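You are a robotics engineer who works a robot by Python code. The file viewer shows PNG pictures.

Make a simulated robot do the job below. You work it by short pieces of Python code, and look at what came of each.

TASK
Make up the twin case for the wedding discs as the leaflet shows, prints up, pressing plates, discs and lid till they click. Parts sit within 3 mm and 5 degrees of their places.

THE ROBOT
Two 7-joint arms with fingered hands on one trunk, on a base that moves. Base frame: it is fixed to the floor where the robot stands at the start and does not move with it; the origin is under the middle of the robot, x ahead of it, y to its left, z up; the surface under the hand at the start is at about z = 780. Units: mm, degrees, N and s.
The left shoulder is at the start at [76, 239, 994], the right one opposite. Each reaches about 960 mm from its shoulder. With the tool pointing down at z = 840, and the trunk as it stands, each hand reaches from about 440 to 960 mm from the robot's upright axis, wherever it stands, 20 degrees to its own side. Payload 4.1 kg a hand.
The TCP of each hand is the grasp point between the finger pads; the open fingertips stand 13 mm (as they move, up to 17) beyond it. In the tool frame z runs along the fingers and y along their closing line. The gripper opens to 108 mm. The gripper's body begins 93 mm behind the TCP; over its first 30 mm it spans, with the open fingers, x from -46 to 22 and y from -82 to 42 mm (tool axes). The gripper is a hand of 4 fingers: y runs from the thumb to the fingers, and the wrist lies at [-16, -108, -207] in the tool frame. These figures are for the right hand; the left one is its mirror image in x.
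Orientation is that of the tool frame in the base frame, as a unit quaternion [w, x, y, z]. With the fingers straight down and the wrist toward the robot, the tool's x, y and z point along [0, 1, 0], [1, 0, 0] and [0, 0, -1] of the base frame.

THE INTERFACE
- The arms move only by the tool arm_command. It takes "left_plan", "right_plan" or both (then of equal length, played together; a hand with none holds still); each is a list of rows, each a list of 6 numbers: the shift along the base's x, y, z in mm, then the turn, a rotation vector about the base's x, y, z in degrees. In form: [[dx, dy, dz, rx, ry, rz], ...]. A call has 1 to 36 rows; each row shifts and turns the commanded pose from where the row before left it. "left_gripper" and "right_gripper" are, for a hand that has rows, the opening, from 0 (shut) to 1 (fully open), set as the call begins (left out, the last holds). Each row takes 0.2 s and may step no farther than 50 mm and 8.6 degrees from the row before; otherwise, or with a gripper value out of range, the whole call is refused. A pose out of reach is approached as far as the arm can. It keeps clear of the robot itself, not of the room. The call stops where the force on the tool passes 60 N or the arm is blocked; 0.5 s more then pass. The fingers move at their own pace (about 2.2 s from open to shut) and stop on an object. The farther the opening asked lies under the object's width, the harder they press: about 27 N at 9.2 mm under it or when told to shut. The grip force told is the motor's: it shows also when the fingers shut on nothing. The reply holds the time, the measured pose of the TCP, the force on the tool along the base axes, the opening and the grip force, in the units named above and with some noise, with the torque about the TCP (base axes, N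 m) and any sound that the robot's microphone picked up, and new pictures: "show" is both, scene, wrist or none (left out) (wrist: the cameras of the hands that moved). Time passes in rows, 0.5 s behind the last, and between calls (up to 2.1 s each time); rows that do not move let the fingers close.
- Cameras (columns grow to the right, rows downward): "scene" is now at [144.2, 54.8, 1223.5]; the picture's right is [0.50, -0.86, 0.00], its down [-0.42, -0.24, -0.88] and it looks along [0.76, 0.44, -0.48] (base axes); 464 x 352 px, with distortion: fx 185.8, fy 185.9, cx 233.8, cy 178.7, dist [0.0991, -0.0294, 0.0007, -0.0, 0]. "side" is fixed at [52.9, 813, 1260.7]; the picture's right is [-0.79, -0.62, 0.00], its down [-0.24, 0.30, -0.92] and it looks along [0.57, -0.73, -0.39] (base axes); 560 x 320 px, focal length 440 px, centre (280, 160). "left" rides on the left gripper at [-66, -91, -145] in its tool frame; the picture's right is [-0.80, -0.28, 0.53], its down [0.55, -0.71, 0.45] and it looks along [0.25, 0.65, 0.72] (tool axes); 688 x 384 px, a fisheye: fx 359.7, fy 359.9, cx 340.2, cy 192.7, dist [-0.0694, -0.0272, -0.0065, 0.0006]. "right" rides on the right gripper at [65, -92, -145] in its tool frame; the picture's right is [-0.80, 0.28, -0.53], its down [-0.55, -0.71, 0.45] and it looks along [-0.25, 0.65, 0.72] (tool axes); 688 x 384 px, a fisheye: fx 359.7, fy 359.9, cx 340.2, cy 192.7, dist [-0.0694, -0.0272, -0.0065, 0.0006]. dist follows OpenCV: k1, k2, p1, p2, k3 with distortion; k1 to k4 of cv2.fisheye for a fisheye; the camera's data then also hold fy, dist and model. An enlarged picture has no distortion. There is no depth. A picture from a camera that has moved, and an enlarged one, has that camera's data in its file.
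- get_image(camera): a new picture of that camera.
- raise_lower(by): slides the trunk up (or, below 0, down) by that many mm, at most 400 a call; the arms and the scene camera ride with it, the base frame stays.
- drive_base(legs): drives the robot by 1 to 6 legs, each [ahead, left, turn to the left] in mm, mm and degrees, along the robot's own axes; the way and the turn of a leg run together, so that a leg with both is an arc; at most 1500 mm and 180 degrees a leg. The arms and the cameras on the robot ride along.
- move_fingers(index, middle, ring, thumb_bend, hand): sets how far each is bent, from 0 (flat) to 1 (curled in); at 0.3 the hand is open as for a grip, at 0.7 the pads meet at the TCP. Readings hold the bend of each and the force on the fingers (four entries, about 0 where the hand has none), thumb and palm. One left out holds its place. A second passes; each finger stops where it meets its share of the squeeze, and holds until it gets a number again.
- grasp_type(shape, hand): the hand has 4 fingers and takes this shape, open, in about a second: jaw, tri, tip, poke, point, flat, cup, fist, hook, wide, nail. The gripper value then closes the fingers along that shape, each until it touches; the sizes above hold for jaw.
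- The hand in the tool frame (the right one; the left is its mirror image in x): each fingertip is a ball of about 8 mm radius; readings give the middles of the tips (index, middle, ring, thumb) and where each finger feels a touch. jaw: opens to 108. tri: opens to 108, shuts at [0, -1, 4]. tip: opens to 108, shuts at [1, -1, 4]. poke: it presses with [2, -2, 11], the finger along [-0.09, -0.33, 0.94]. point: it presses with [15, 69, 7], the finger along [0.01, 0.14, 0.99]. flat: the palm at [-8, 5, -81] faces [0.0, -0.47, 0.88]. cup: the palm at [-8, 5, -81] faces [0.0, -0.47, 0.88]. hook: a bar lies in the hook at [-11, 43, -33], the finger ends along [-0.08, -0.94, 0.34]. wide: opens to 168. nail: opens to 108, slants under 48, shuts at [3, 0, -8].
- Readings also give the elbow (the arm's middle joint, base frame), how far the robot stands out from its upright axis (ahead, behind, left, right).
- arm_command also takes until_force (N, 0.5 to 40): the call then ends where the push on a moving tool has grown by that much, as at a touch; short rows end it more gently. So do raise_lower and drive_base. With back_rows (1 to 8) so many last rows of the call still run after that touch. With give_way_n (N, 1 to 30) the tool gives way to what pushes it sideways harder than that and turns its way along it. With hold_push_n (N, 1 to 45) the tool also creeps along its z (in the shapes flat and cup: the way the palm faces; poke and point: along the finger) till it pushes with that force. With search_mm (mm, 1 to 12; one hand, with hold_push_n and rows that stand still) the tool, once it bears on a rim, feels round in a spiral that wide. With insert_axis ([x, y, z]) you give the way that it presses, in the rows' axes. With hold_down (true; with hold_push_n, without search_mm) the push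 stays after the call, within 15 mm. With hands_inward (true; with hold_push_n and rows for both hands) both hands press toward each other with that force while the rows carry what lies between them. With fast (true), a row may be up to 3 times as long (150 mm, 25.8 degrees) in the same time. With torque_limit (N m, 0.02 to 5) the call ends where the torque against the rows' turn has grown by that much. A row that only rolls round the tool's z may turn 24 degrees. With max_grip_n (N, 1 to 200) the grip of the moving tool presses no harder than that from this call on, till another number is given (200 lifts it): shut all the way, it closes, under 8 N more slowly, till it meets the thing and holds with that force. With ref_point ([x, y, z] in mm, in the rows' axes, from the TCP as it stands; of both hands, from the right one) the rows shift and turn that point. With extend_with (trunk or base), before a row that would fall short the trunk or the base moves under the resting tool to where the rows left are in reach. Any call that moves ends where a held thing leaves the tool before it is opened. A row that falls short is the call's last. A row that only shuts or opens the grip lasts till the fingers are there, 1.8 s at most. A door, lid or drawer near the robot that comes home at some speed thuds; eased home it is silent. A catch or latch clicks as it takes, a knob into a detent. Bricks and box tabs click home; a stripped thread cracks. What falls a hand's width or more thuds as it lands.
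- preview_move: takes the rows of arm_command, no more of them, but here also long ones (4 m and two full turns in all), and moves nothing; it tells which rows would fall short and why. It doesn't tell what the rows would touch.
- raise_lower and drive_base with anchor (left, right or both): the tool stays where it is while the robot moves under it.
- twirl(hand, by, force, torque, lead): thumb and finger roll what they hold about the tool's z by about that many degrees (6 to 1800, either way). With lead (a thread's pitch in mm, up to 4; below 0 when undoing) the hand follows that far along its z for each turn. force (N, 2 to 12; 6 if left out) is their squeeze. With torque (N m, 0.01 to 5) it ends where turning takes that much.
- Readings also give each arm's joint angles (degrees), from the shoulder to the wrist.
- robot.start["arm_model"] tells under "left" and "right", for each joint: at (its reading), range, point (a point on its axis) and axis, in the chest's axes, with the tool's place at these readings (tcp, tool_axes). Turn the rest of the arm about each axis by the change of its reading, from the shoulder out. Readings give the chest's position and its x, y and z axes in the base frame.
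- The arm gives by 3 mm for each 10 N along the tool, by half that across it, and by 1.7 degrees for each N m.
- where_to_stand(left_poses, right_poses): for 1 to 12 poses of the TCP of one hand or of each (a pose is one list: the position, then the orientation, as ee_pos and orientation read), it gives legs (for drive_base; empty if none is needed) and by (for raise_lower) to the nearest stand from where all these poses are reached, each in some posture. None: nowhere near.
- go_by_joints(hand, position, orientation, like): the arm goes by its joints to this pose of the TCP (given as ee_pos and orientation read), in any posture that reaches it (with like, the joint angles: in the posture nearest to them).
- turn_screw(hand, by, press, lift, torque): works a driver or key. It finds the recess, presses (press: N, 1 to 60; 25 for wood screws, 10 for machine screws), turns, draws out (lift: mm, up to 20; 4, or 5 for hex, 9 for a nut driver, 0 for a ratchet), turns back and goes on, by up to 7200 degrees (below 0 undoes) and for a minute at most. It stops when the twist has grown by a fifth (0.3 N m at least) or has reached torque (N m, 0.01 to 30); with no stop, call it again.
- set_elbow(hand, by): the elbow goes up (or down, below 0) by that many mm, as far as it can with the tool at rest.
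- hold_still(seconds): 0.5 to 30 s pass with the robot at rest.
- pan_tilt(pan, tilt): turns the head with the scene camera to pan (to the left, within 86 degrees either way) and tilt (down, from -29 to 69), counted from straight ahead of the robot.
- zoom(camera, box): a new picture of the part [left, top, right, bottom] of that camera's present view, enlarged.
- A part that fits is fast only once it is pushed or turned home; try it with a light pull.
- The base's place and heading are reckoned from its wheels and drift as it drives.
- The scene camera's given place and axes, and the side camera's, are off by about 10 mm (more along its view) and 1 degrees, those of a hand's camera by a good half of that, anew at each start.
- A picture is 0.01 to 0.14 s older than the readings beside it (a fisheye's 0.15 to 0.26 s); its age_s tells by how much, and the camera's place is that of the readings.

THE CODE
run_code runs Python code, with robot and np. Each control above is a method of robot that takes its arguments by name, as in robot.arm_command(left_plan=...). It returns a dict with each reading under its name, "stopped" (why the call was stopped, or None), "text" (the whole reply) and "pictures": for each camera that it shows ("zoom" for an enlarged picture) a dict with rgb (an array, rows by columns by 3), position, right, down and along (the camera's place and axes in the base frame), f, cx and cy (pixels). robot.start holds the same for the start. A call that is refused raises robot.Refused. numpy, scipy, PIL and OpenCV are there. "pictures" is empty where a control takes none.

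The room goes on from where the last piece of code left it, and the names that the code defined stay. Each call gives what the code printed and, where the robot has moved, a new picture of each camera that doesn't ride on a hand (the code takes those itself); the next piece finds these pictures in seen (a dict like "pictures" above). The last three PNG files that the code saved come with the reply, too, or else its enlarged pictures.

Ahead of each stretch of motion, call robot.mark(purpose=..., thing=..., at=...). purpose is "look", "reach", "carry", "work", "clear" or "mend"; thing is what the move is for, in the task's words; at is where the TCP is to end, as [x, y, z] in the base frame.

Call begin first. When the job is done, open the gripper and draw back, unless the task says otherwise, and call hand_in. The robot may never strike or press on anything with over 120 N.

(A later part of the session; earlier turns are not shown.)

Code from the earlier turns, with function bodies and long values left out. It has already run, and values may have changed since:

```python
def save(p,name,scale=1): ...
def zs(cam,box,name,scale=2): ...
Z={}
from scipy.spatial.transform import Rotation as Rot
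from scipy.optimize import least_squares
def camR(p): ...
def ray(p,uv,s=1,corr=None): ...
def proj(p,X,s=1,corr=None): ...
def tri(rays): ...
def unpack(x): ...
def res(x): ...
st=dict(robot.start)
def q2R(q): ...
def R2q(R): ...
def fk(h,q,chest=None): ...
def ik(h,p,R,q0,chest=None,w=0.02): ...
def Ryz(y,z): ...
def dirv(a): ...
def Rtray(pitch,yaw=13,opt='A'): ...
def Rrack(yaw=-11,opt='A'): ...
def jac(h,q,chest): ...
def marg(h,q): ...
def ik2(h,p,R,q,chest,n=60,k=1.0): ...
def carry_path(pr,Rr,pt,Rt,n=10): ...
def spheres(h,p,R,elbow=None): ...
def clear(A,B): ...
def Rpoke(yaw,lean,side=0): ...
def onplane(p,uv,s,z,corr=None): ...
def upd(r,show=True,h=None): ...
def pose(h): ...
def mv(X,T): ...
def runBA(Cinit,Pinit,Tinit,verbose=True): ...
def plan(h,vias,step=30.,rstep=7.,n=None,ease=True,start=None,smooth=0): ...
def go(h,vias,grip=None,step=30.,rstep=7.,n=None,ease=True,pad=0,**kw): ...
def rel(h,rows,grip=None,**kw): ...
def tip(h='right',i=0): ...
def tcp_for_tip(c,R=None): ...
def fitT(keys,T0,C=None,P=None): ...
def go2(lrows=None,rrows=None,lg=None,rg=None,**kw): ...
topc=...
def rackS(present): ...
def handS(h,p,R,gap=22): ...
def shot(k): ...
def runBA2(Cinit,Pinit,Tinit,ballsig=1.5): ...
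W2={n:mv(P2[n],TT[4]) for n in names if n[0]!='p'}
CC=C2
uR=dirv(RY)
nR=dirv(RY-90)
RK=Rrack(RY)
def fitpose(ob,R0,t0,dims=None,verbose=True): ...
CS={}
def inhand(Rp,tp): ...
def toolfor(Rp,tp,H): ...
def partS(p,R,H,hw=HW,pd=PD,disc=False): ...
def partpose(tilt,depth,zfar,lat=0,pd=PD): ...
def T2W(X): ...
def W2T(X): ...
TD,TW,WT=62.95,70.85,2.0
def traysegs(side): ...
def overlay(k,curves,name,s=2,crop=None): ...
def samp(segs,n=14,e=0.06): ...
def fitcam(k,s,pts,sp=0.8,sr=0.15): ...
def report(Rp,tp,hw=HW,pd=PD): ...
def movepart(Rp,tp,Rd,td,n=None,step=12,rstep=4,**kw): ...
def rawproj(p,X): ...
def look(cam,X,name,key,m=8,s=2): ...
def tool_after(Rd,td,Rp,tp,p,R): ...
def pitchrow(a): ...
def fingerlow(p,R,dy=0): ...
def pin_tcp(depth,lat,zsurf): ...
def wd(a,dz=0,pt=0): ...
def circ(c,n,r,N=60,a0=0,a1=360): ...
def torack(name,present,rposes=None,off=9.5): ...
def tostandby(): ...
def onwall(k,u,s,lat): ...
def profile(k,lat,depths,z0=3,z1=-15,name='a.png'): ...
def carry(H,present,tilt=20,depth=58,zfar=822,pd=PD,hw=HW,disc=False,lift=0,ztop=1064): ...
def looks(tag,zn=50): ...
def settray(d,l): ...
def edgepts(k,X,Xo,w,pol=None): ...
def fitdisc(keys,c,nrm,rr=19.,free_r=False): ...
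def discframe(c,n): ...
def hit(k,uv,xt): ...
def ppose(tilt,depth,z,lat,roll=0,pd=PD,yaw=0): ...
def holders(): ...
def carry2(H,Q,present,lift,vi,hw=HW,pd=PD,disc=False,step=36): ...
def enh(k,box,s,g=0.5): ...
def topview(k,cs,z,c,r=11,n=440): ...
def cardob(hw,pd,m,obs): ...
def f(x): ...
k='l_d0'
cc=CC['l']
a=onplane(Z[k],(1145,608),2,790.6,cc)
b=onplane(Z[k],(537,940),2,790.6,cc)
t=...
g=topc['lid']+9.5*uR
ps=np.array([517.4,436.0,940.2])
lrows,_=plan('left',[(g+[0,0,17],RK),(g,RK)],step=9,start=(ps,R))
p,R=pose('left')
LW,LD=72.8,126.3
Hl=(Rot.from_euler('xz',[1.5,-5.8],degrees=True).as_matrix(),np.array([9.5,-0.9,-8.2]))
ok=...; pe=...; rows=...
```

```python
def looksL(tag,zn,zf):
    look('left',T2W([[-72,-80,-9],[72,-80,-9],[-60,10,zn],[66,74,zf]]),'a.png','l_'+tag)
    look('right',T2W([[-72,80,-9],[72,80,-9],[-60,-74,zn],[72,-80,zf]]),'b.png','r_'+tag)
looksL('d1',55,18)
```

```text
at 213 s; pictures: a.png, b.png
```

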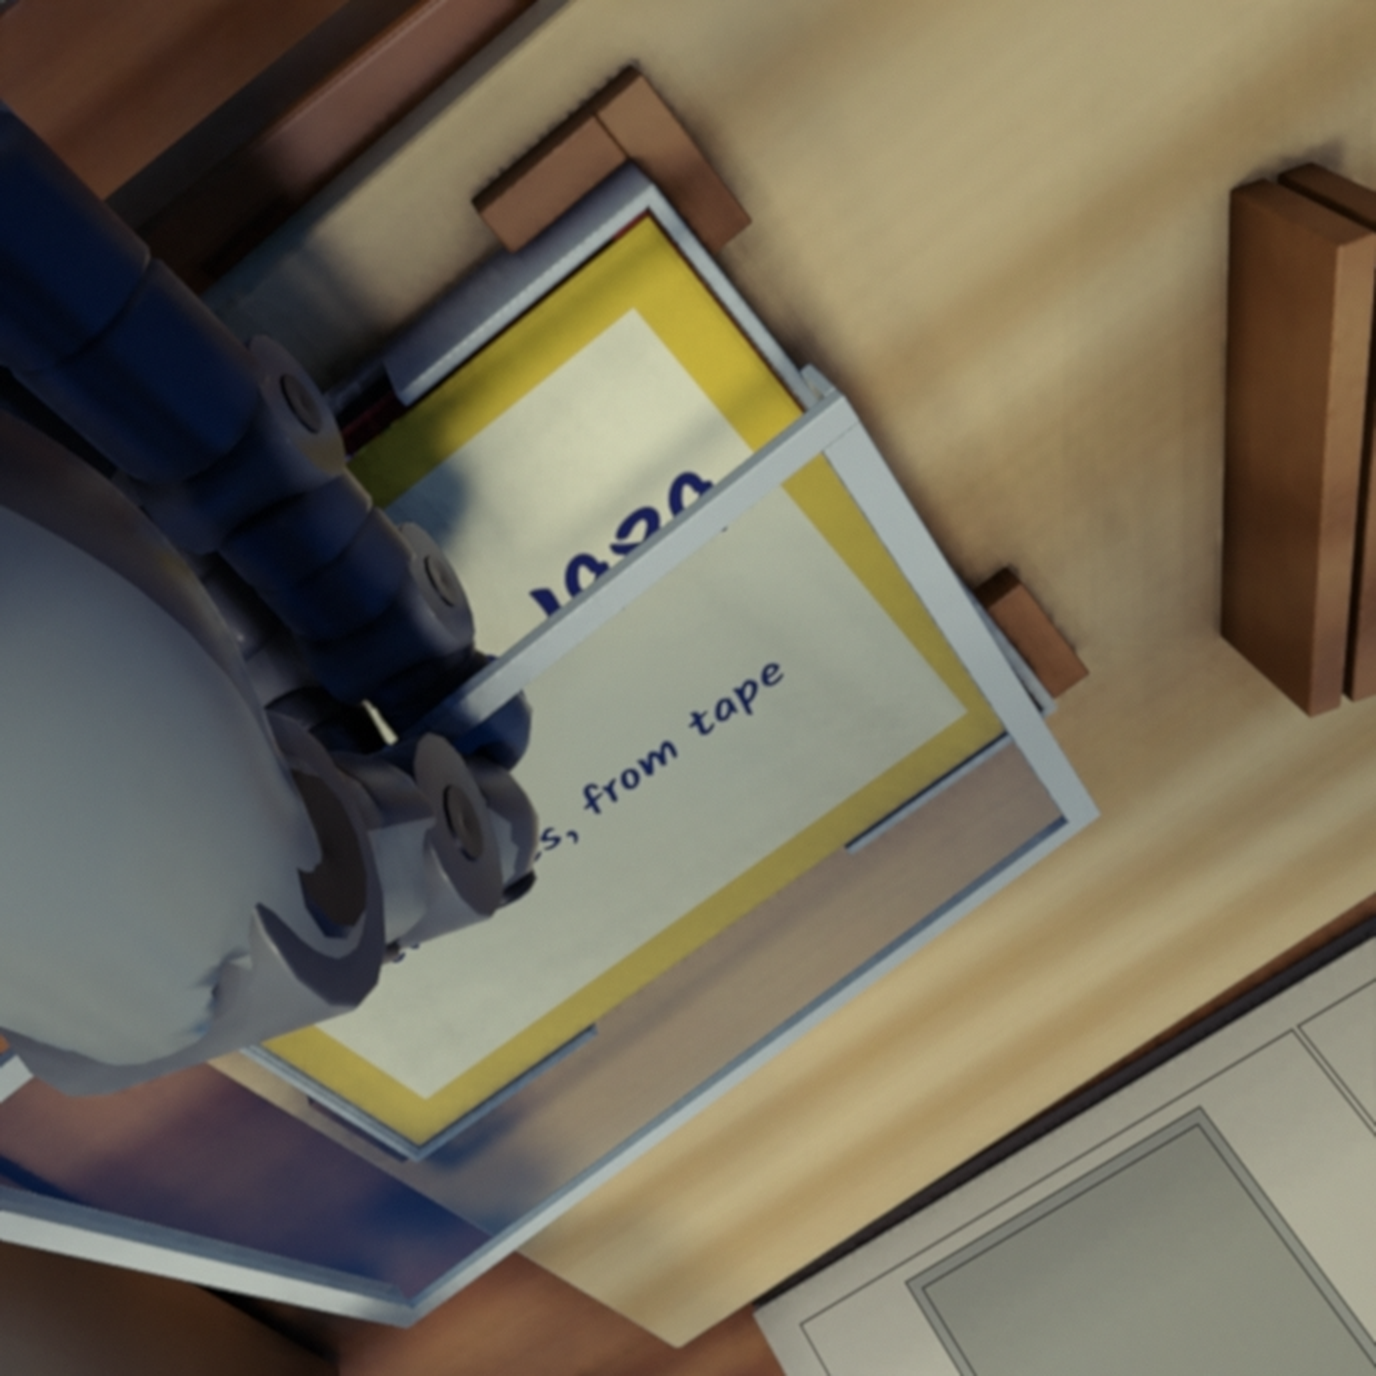

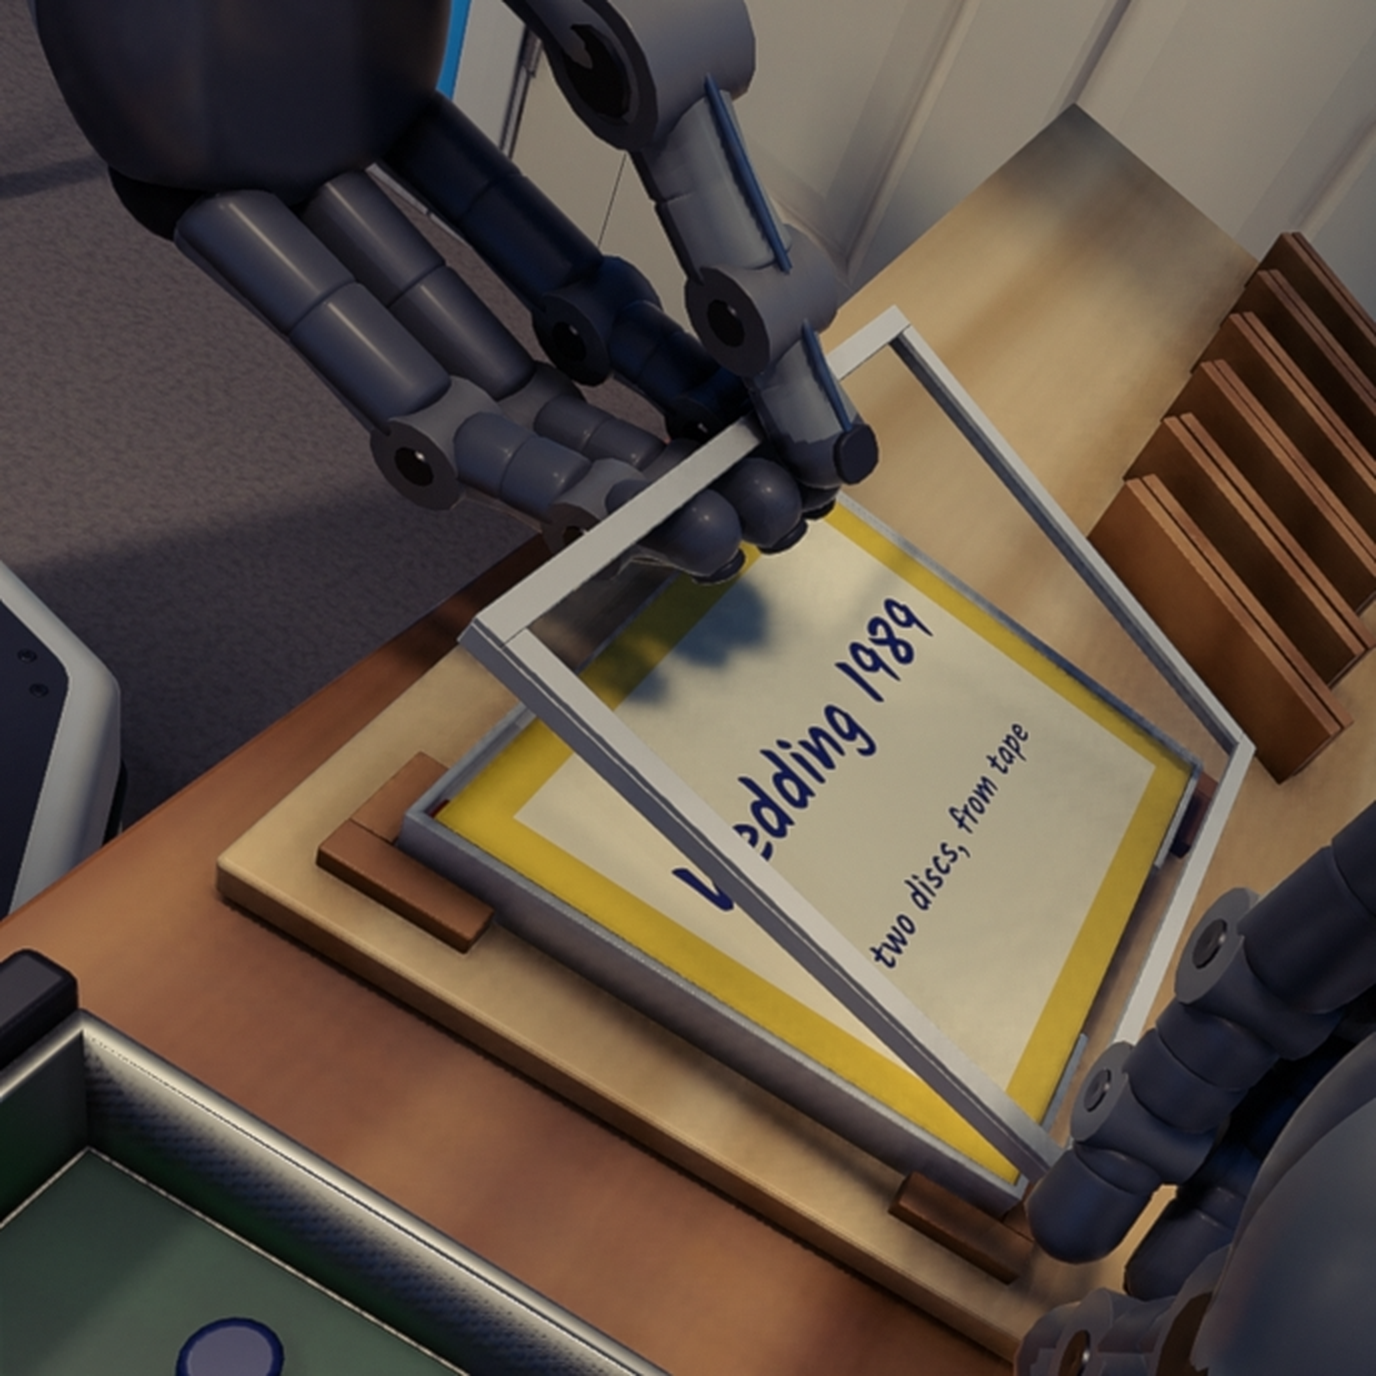

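```python
fitcam('l_d1',2,{'uNL':(650,187),'uFL':(1057,708),'uFR':(415,1162)})
fitcam('r_d1',2,{'uNR':(404,815),'uFR':(1021,1198),'uFL':(1203,766)})
def lidP(hw,pd,m,fl=6.8):
    return {'NL':(-hw,0,0),'NR':(hw,0,0),'FL':(-hw,0,pd),'FR':(hw,0,pd),'nl':(-hw+m,0,m),'nr':(hw-m,0,m),'fl':(-hw+m,0,pd-m),'fr':(hw-m,0,pd-m),'NLb':(-hw,fl,0),'NRb':(hw,fl,0),'FLb':(-hw,fl,pd),'FRb':(hw,fl,pd)}
def lidob(P,obs): return [(k,2,[(P[n],uv) for n,uv in d.items()]) for k,d in obs.items()]
obs={'l_d1':{'NL':(845,396),'NLb':(812,364),'FL':(1100,814),'FR':(410,1328),'nl':(821,451),'fl':(1068,819),'fr':(412,1304)},
     'r_d1':{'NR':(477,617),'NRb':(459,640),'NL':(895,305),'FL':(1255,747),'nr':(527,628),'nl':(902,331),'fl':(1239,743)}}
R0,t0=ppose(15,65,18,0,0,pd=LD)
def f(x):
    R=Rot.from_rotvec(np.radians(x[3:6])).as_matrix()@R0; t=t0+x[:3]
    return np.concatenate([(proj(Z[k],np.array([a for a,b in pts],float)@R.T+t,s,CS[k])-np.array([b for a,b in pts])).ravel() for k,s,pts in lidob(lidP(*x[6:]),obs)])
s=least_squares(f,[0,0,0,0,0,0,LW,LD,5,6.8],loss='soft_l1',f_scale=2); print(s.x[6:].round(2),s.fun.round(0)); print(TD,TW)
LW,LD=s.x[6],s.x[7]; LP=lidP(*s.x[6:])
Rp,tp=fitpose(lidob(LP,obs),R0,t0); report(Rp,tp,LW,LD); print('tilt',np.degrees(np.arcsin(-Rp[2,2])))
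```

```text
l_d1 cam [0.81, -0.5, -0.64, -0.05, 0.06, -0.04] res [[0, -1], [-1, 0], [1, 1]]
r_d1 cam [-0.12, 1.28, -1.5, -0.04, 0.03, 0.03] res [[0, 0], [-1, 4], [1, -2]]
[ 72.8 126.1   5.    6.1] [-0.  0. -0.  0.  0. -1. -3. -2.  2. -0.  0.  2.  2.  2.  0. -0. -1. -0. -1. -1.  0.  0.  0.  0. -1.  1. -1. -0.]
62.95 70.85
res [0, 0, 0, 0, 0, -1, -3, -2, 2, 0, 0, 2, 2, 2, 0, 0, -1, 0, -1, -1, 0, 0, 0, 0, -1, 1, -1, 0]
   nearL [-53.9 -71.4  47.6]   nearR [-58.4  73.9  56.3]   farL [ 68.4 -65.8  17.5]   farR [63.9 79.5 26.1]
tilt 13.840446586012595
at 213 s; pictures: none, as the robot has not moved
```

```python
Qs=[ppose(13.4,64.2,14,-0.4,2.0,pd=LD),ppose(13,63.9,9.0,-1.9,1.6,pd=LD),ppose(13,63.9,5.4,-1.5,1.6,pd=LD),ppose(13,63.9,5.0,0.3,1.5,pd=LD),ppose(12.6,63.9,1.2,-0.1,0,pd=LD)]
p,R=pose('left'); vias=[tool_after(*Q,Rp,tp,p,R) for Q in Qs]
rows,ps=plan('left',vias,step=3.2,rstep=1.1); print(np.round(rows,1))
robot.mark(purpose='carry',thing='lid',at=vias[-1][0].tolist())
r=rel('left',rows+[[0]*6],until_force=4); print(vias[-1][0])
```

```text
[[-0.6  0.3 -1.1  0.2 -0.   0.3]
 [-1.1  0.6 -2.3  0.4 -0.   0.5]
 [-1.   0.7 -2.7  0.5 -0.   0.6]
 [-0.7  0.6 -2.7  0.4 -0.   0.5]
 [-0.5  0.7 -2.8  0.2 -0.1  0. ]
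 [-0.2  0.3 -2.9  0.2 -0.1  0. ]
 [ 0.1 -0.3 -3.1  0.   0.   0. ]
 [ 0.5 -1.9 -0.8  0.3  0.   0. ]
 [-0.  -0.2 -2.2  0.9  0.   0. ]
 [-0.1 -0.  -1.8  0.5  0.   0. ]]
t 215.8 stopped: None
  left [495.3, 103.8, 832.1] F [-1.1, -0.2, 1.7] gap 0.0 grip 18.0 ff [10.2, 5.2, 0.9, 0.0, 14.3, 0.1] q [119, 32, -107, 125, -103, 80, 129]
  > left joints allow a turn about the tool's z of: [90.0, -50.0]
[495.9 104.2 832.2]
at 216 s; pictures: scene, side
```

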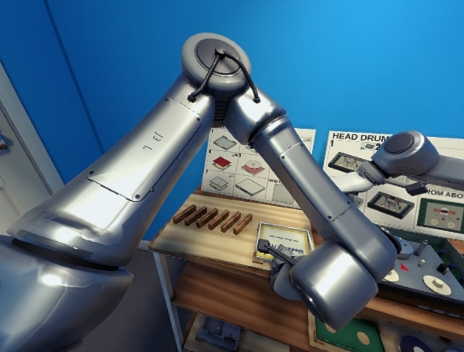

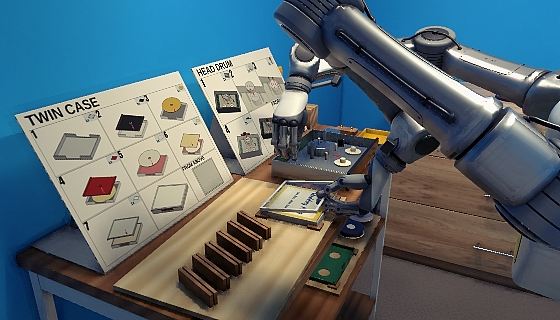

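```python
looksL('d2',33,3)
```

```text
at 216 s; pictures: a.png, b.png
```

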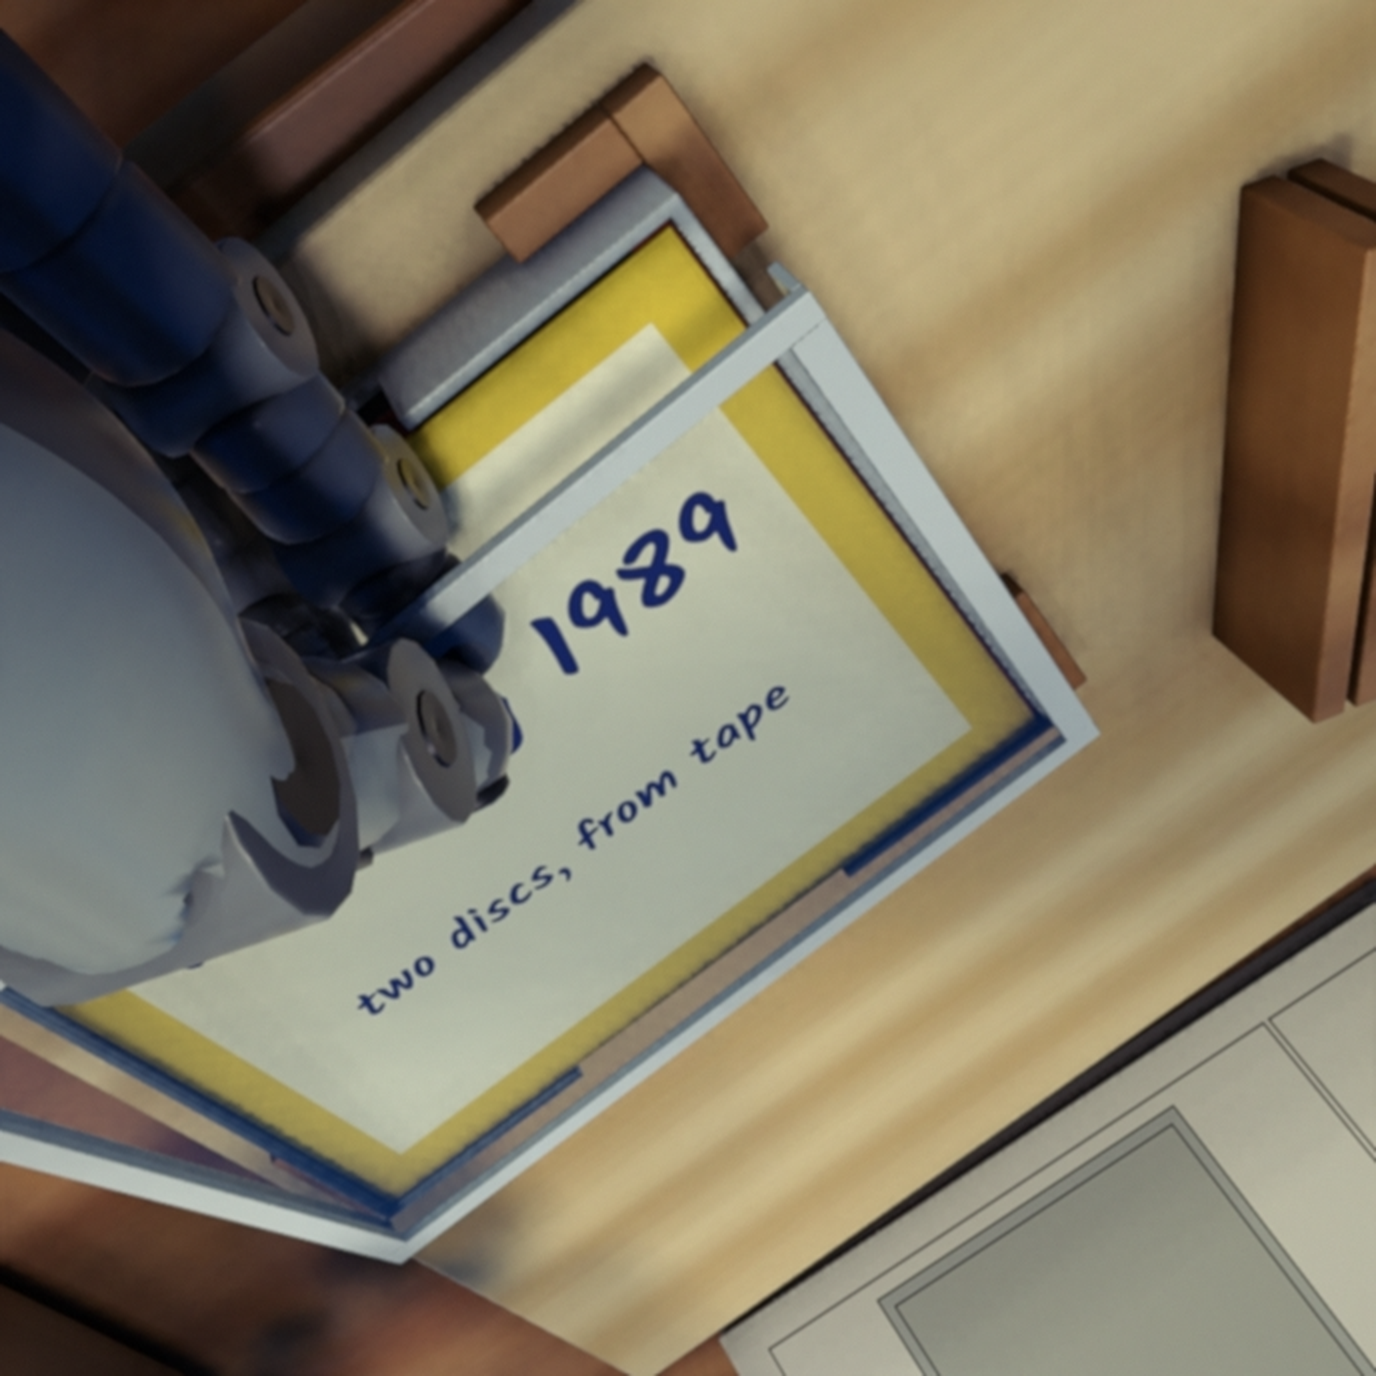

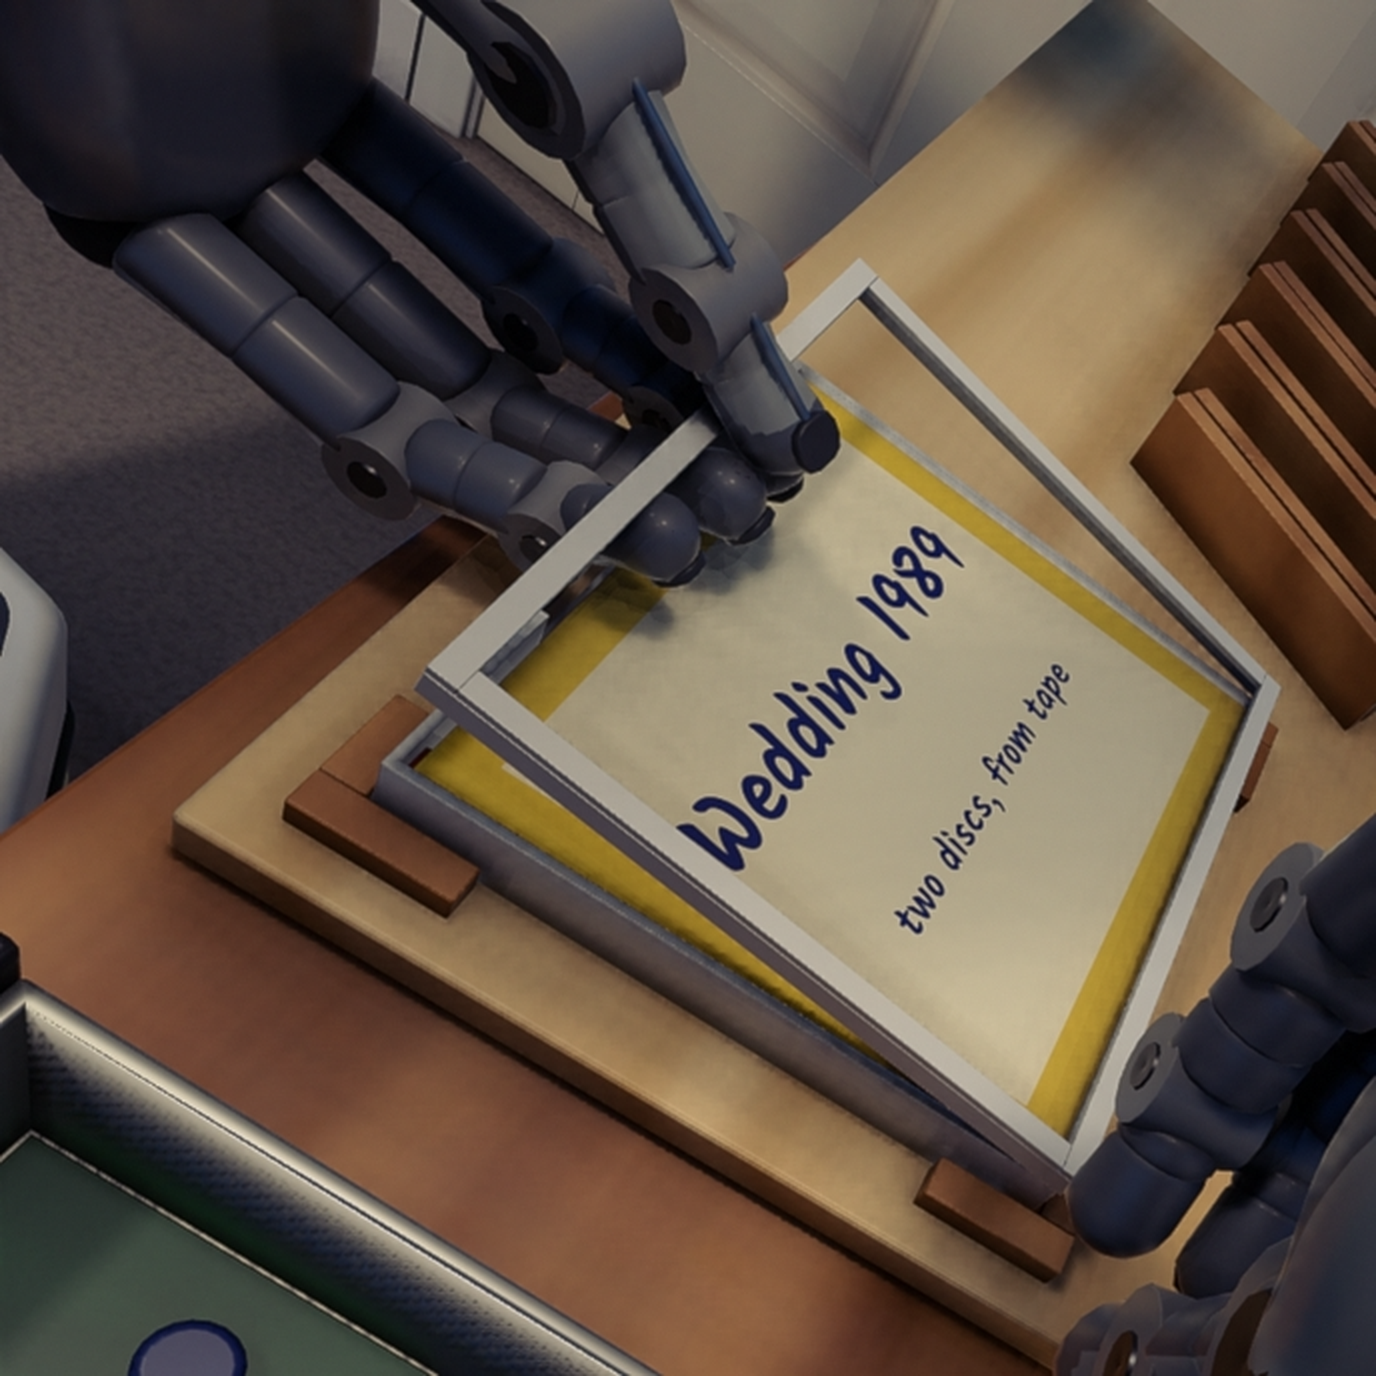

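```python
fitcam('l_d2',2,{'uNL':(675,192),'kNL':(650,63),'uFR':(393,1222)})
fitcam('r_d2',2,{'uNR':(382,761),'kNR':(284,805),'kFR':(1075,1234)})
obs={'l_d2':{'NL':(809,292),'NLb':(777,261),'FL':(1100,733),'FR':(404,1265),'nl':(790,346),'fl':(1065,737),'fr':(404,1239)},
     'r_d2':{'NR':(427,669),'NRb':(415,692),'NL':(861,257),'FL':(1281,686),'nr':(481,674),'nl':(870,286),'fl':(1263,683),'fr':(1071,1142)}}
CS['r_d2']=CS['r_d1']
Rp,tp=fitpose(lidob(LP,obs),*Qs[-1]); report(Rp,tp,LW,LD); print('tilt',np.degrees(np.arcsin(-Rp[2,2])))
print(proj(Z['r_d2'],W2['uNR'][None],2,CS['r_d2']))
look('right',T2W([[40,66,-8],[66,66,-8],[40,76,8],[66,76,8]]),'a.png','r_d2c',s=1,m=3)
look('left',T2W([[50,50,-4],[66,50,-4],[50,74,6],[66,74,6]]),'b.png','l_d2c',s=1,m=3)
zs('side',[250,185,300,225],'c.png',2)
```

```text
l_d2 cam [0.93, -0.44, -0.47, -0.01, 0.04, 0.12] res [[-1, -4], [11, 1], [0, 0]]
r_d2 cam [-1.03, 0.9, -0.58, -1.01, -0.14, 1.83] res [[-1, 1], [1, -8], [0, 8]]
res [2, -1, 1, 0, 0, -3, 0, -1, 1, 1, 1, 1, 6, 4, 0, 1, -2, -1, -3, 1, -1, 0, -2, 0, -3, 1, -3, 0, 0, 2]
   nearL [-59.9 -73.   27.9]   nearR [-58.7  72.6  28.6]   farL [ 64.2 -74.    5.5]   farR [65.4 71.6  6.1]
tilt 10.261105982681702
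[[381.2 761.1]]
at 216 s; pictures: a.png, b.png, c.png
```

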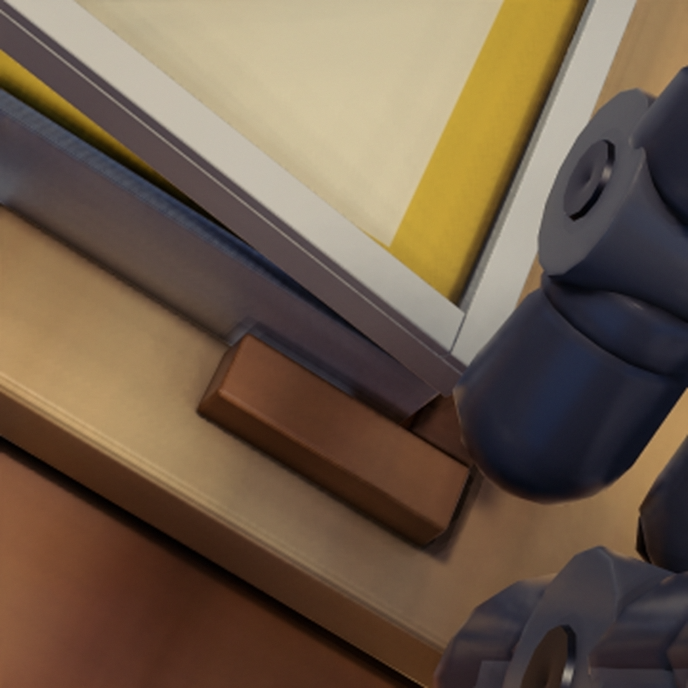

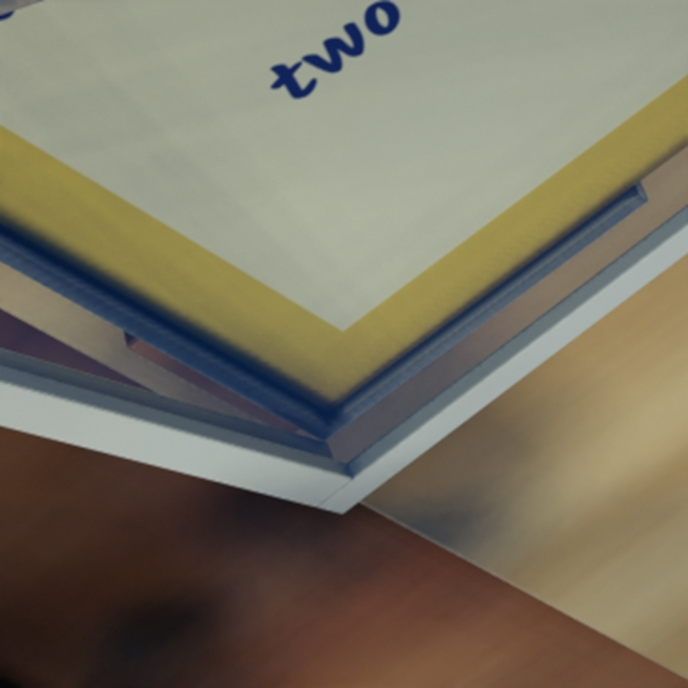

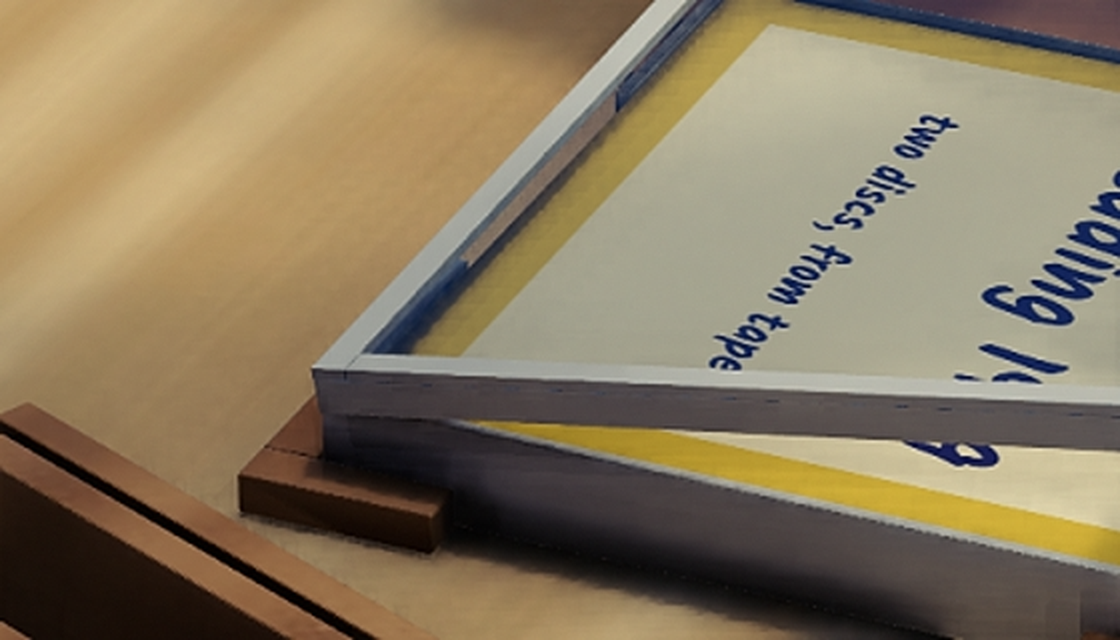

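```python
Q=ppose(10.26,63.8,5.8,0.15,0.1,pd=LD,yaw=-0.2)
p,R=pose('left'); pe,Re=tool_after(*Q,Rp,tp,p,R)
rows,ps=plan('left',[(pe,Re)],n=3); print(np.round(rows,2))
robot.mark(purpose='mend',thing='lid',at=pe.tolist())
r=rel('left',rows+[[0]*6],until_force=4)
```

```text
[[-0.3 -0.1  0.   0.1  0.  -0.2]
 [-0.3 -0.1  0.   0.1  0.  -0.2]
 [-0.3 -0.1  0.   0.1  0.  -0.2]]
t 217.1 stopped: None
  left [494.1, 104.5, 832.7] F [-0.3, -0.4, -0.8] gap 0.0 grip 17.9 ff [10.4, 2.6, 1.1, 0.0, 14.0, 0.0] q [119, 33, -107, 125, -103, 80, 129]
  > left joints allow a turn about the tool's z of: [90.0, -50.0]
at 217 s; pictures: scene, side
```

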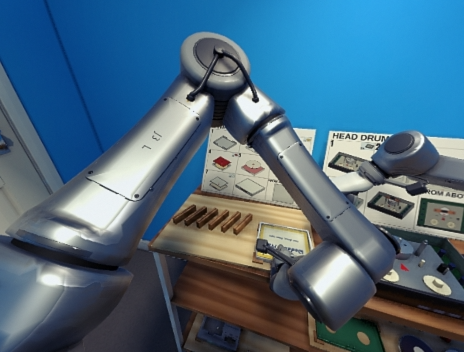

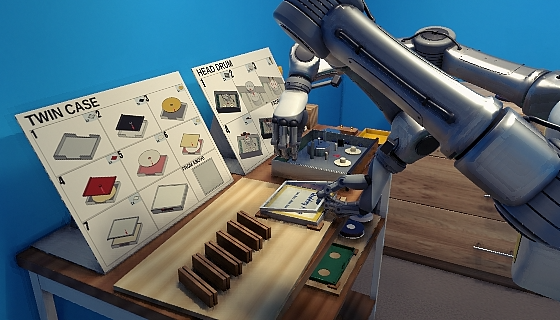

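```python
looksL('d3',33,3)
zs('side',[250,185,300,225],'c.png',2)
```

```text
at 217 s; pictures: a.png, b.png, c.png
```

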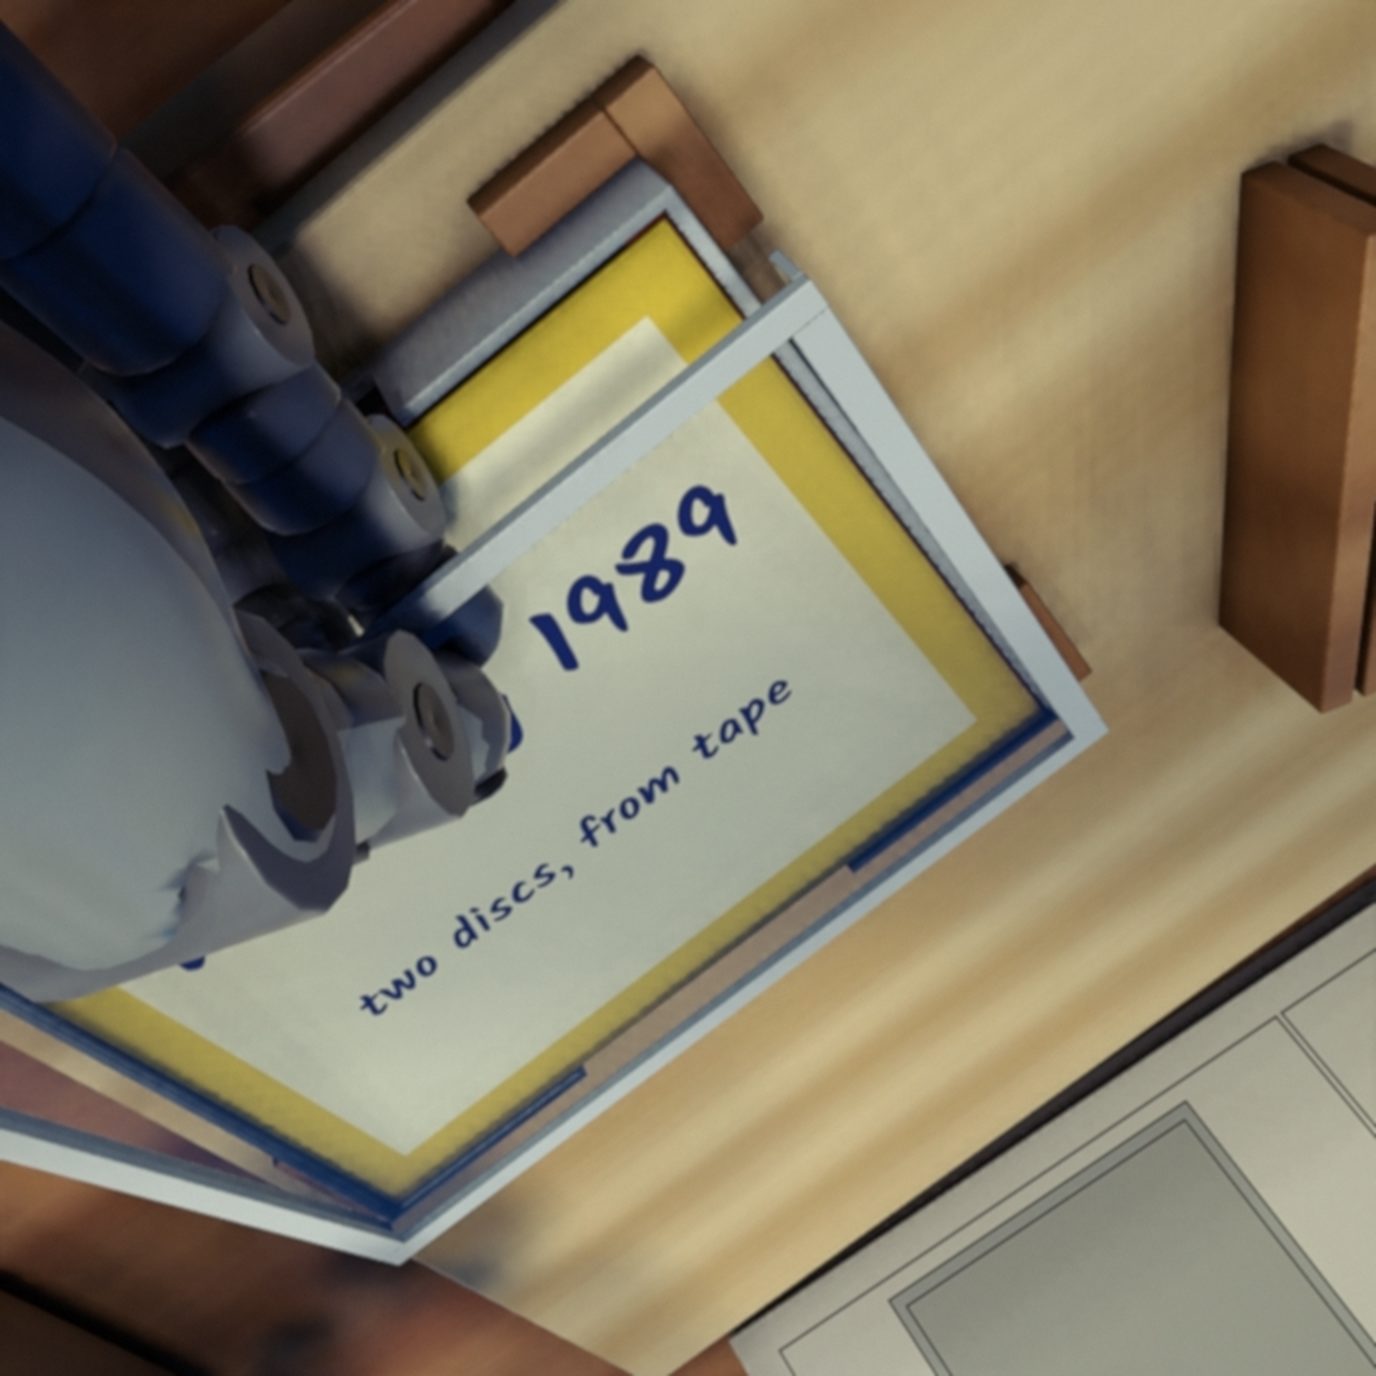

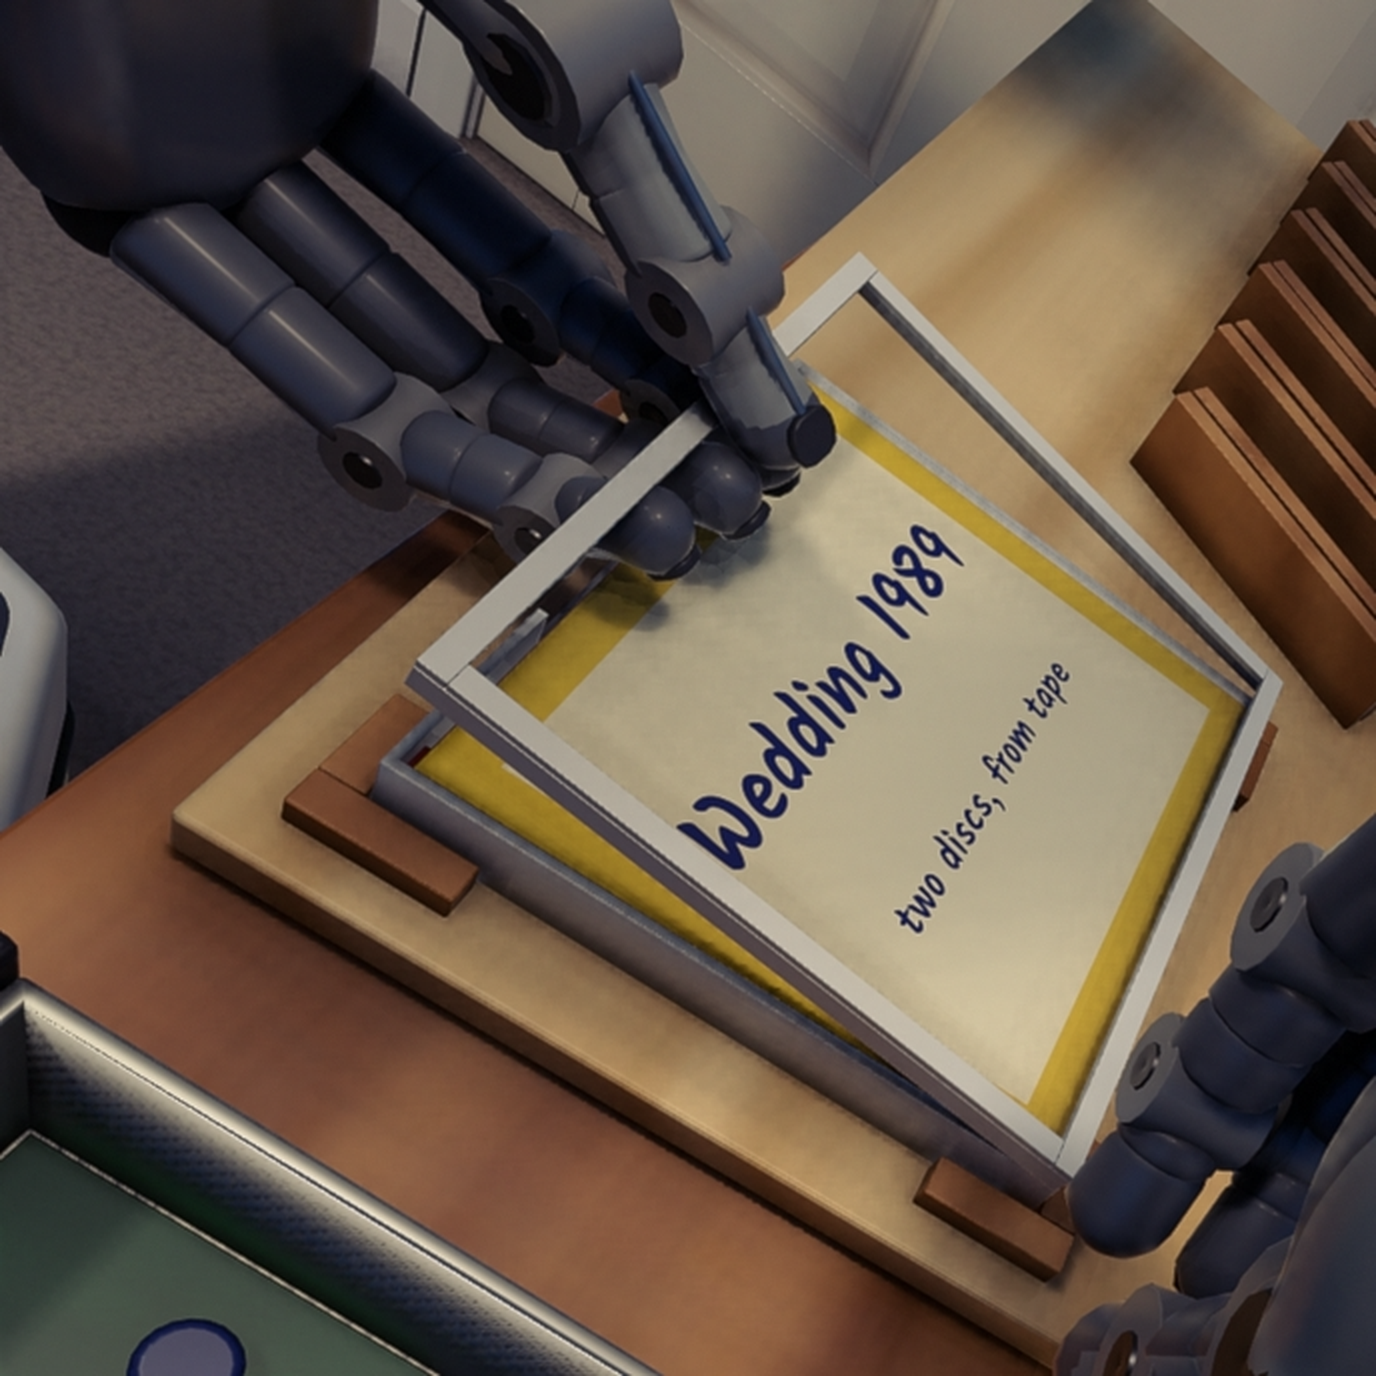

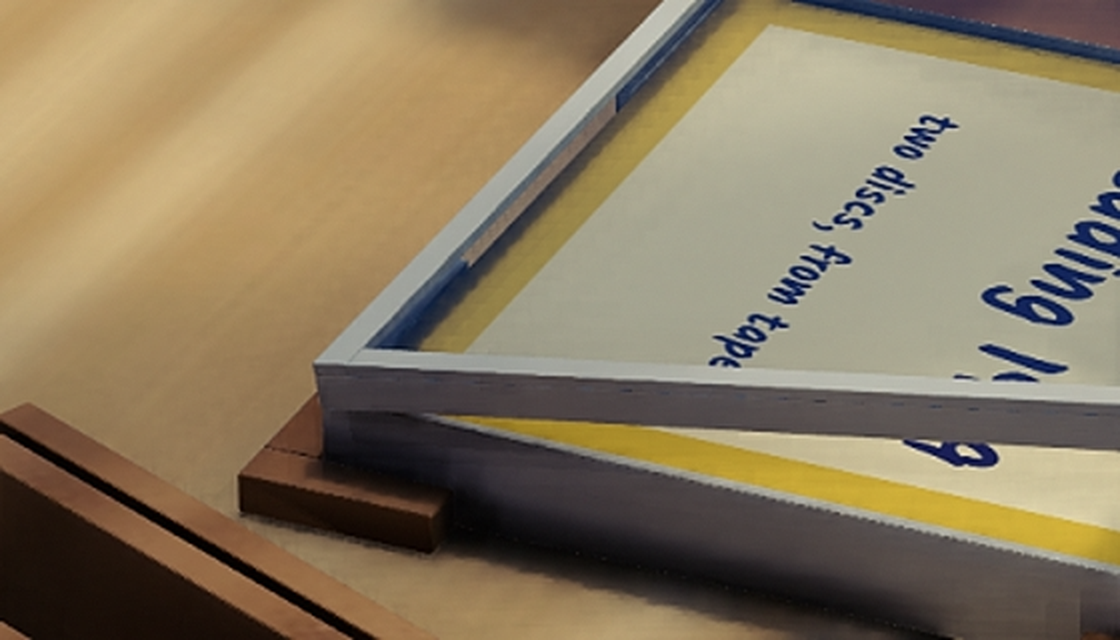

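```python
fitcam('l_d3',2,{'uNL':(669,186),'uFR':(395,1224)})
CS['r_d3']=CS['r_d1']
obs={'l_d3':{'NL':(811,281),'NLb':(780,251),'FL':(1110,729),'FR':(399,1267),'nl':(793,338),'fl':(1074,735),'fr':(400,1241)},
     'r_d3':{'NR':(415,661),'NRb':(405,686),'NL':(860,252),'FL':(1283,683),'nr':(471,667),'nl':(869,281),'fl':(1265,680),'fr':(1064,1140)}}
Rp,tp=fitpose(lidob(LP,obs),Rp,tp); report(Rp,tp,LW,LD); print('tilt',np.degrees(np.arcsin(-Rp[2,2])))
look('right',T2W([[40,66,-8],[66,66,-8],[40,76,8],[66,76,8]]),'a.png','r_d3c',s=1,m=3)
look('left',T2W([[50,50,-4],[66,50,-4],[50,74,6],[66,74,6]]),'b.png','l_d3c',s=1,m=3)
look('right',T2W([[45,-66,-3],[66,-60,-3],[45,-76,8],[66,-76,8]]),'c.png','r_d3e',s=1,m=3)
```

```text
l_d3 cam [0.87, -0.15, 0.25, 0.12, 0.04, 0.11] res [[1, 0], [0, 0]]
res [2, 1, 1, 1, -1, 1, 2, -4, 0, 0, 1, 3, 7, 1, 3, 1, -1, -2, -3, 2, -2, -1, -1, 0, -3, 2, -4, 0, -1, -1]
   nearL [-60.4 -74.1  28. ]   nearR [-60.5  71.5  27.7]   farL [ 63.9 -74.1   6.5]   farR [63.8 71.6  6.2]
tilt 9.790557413746258
at 217 s; pictures: a.png, b.png, c.png
```

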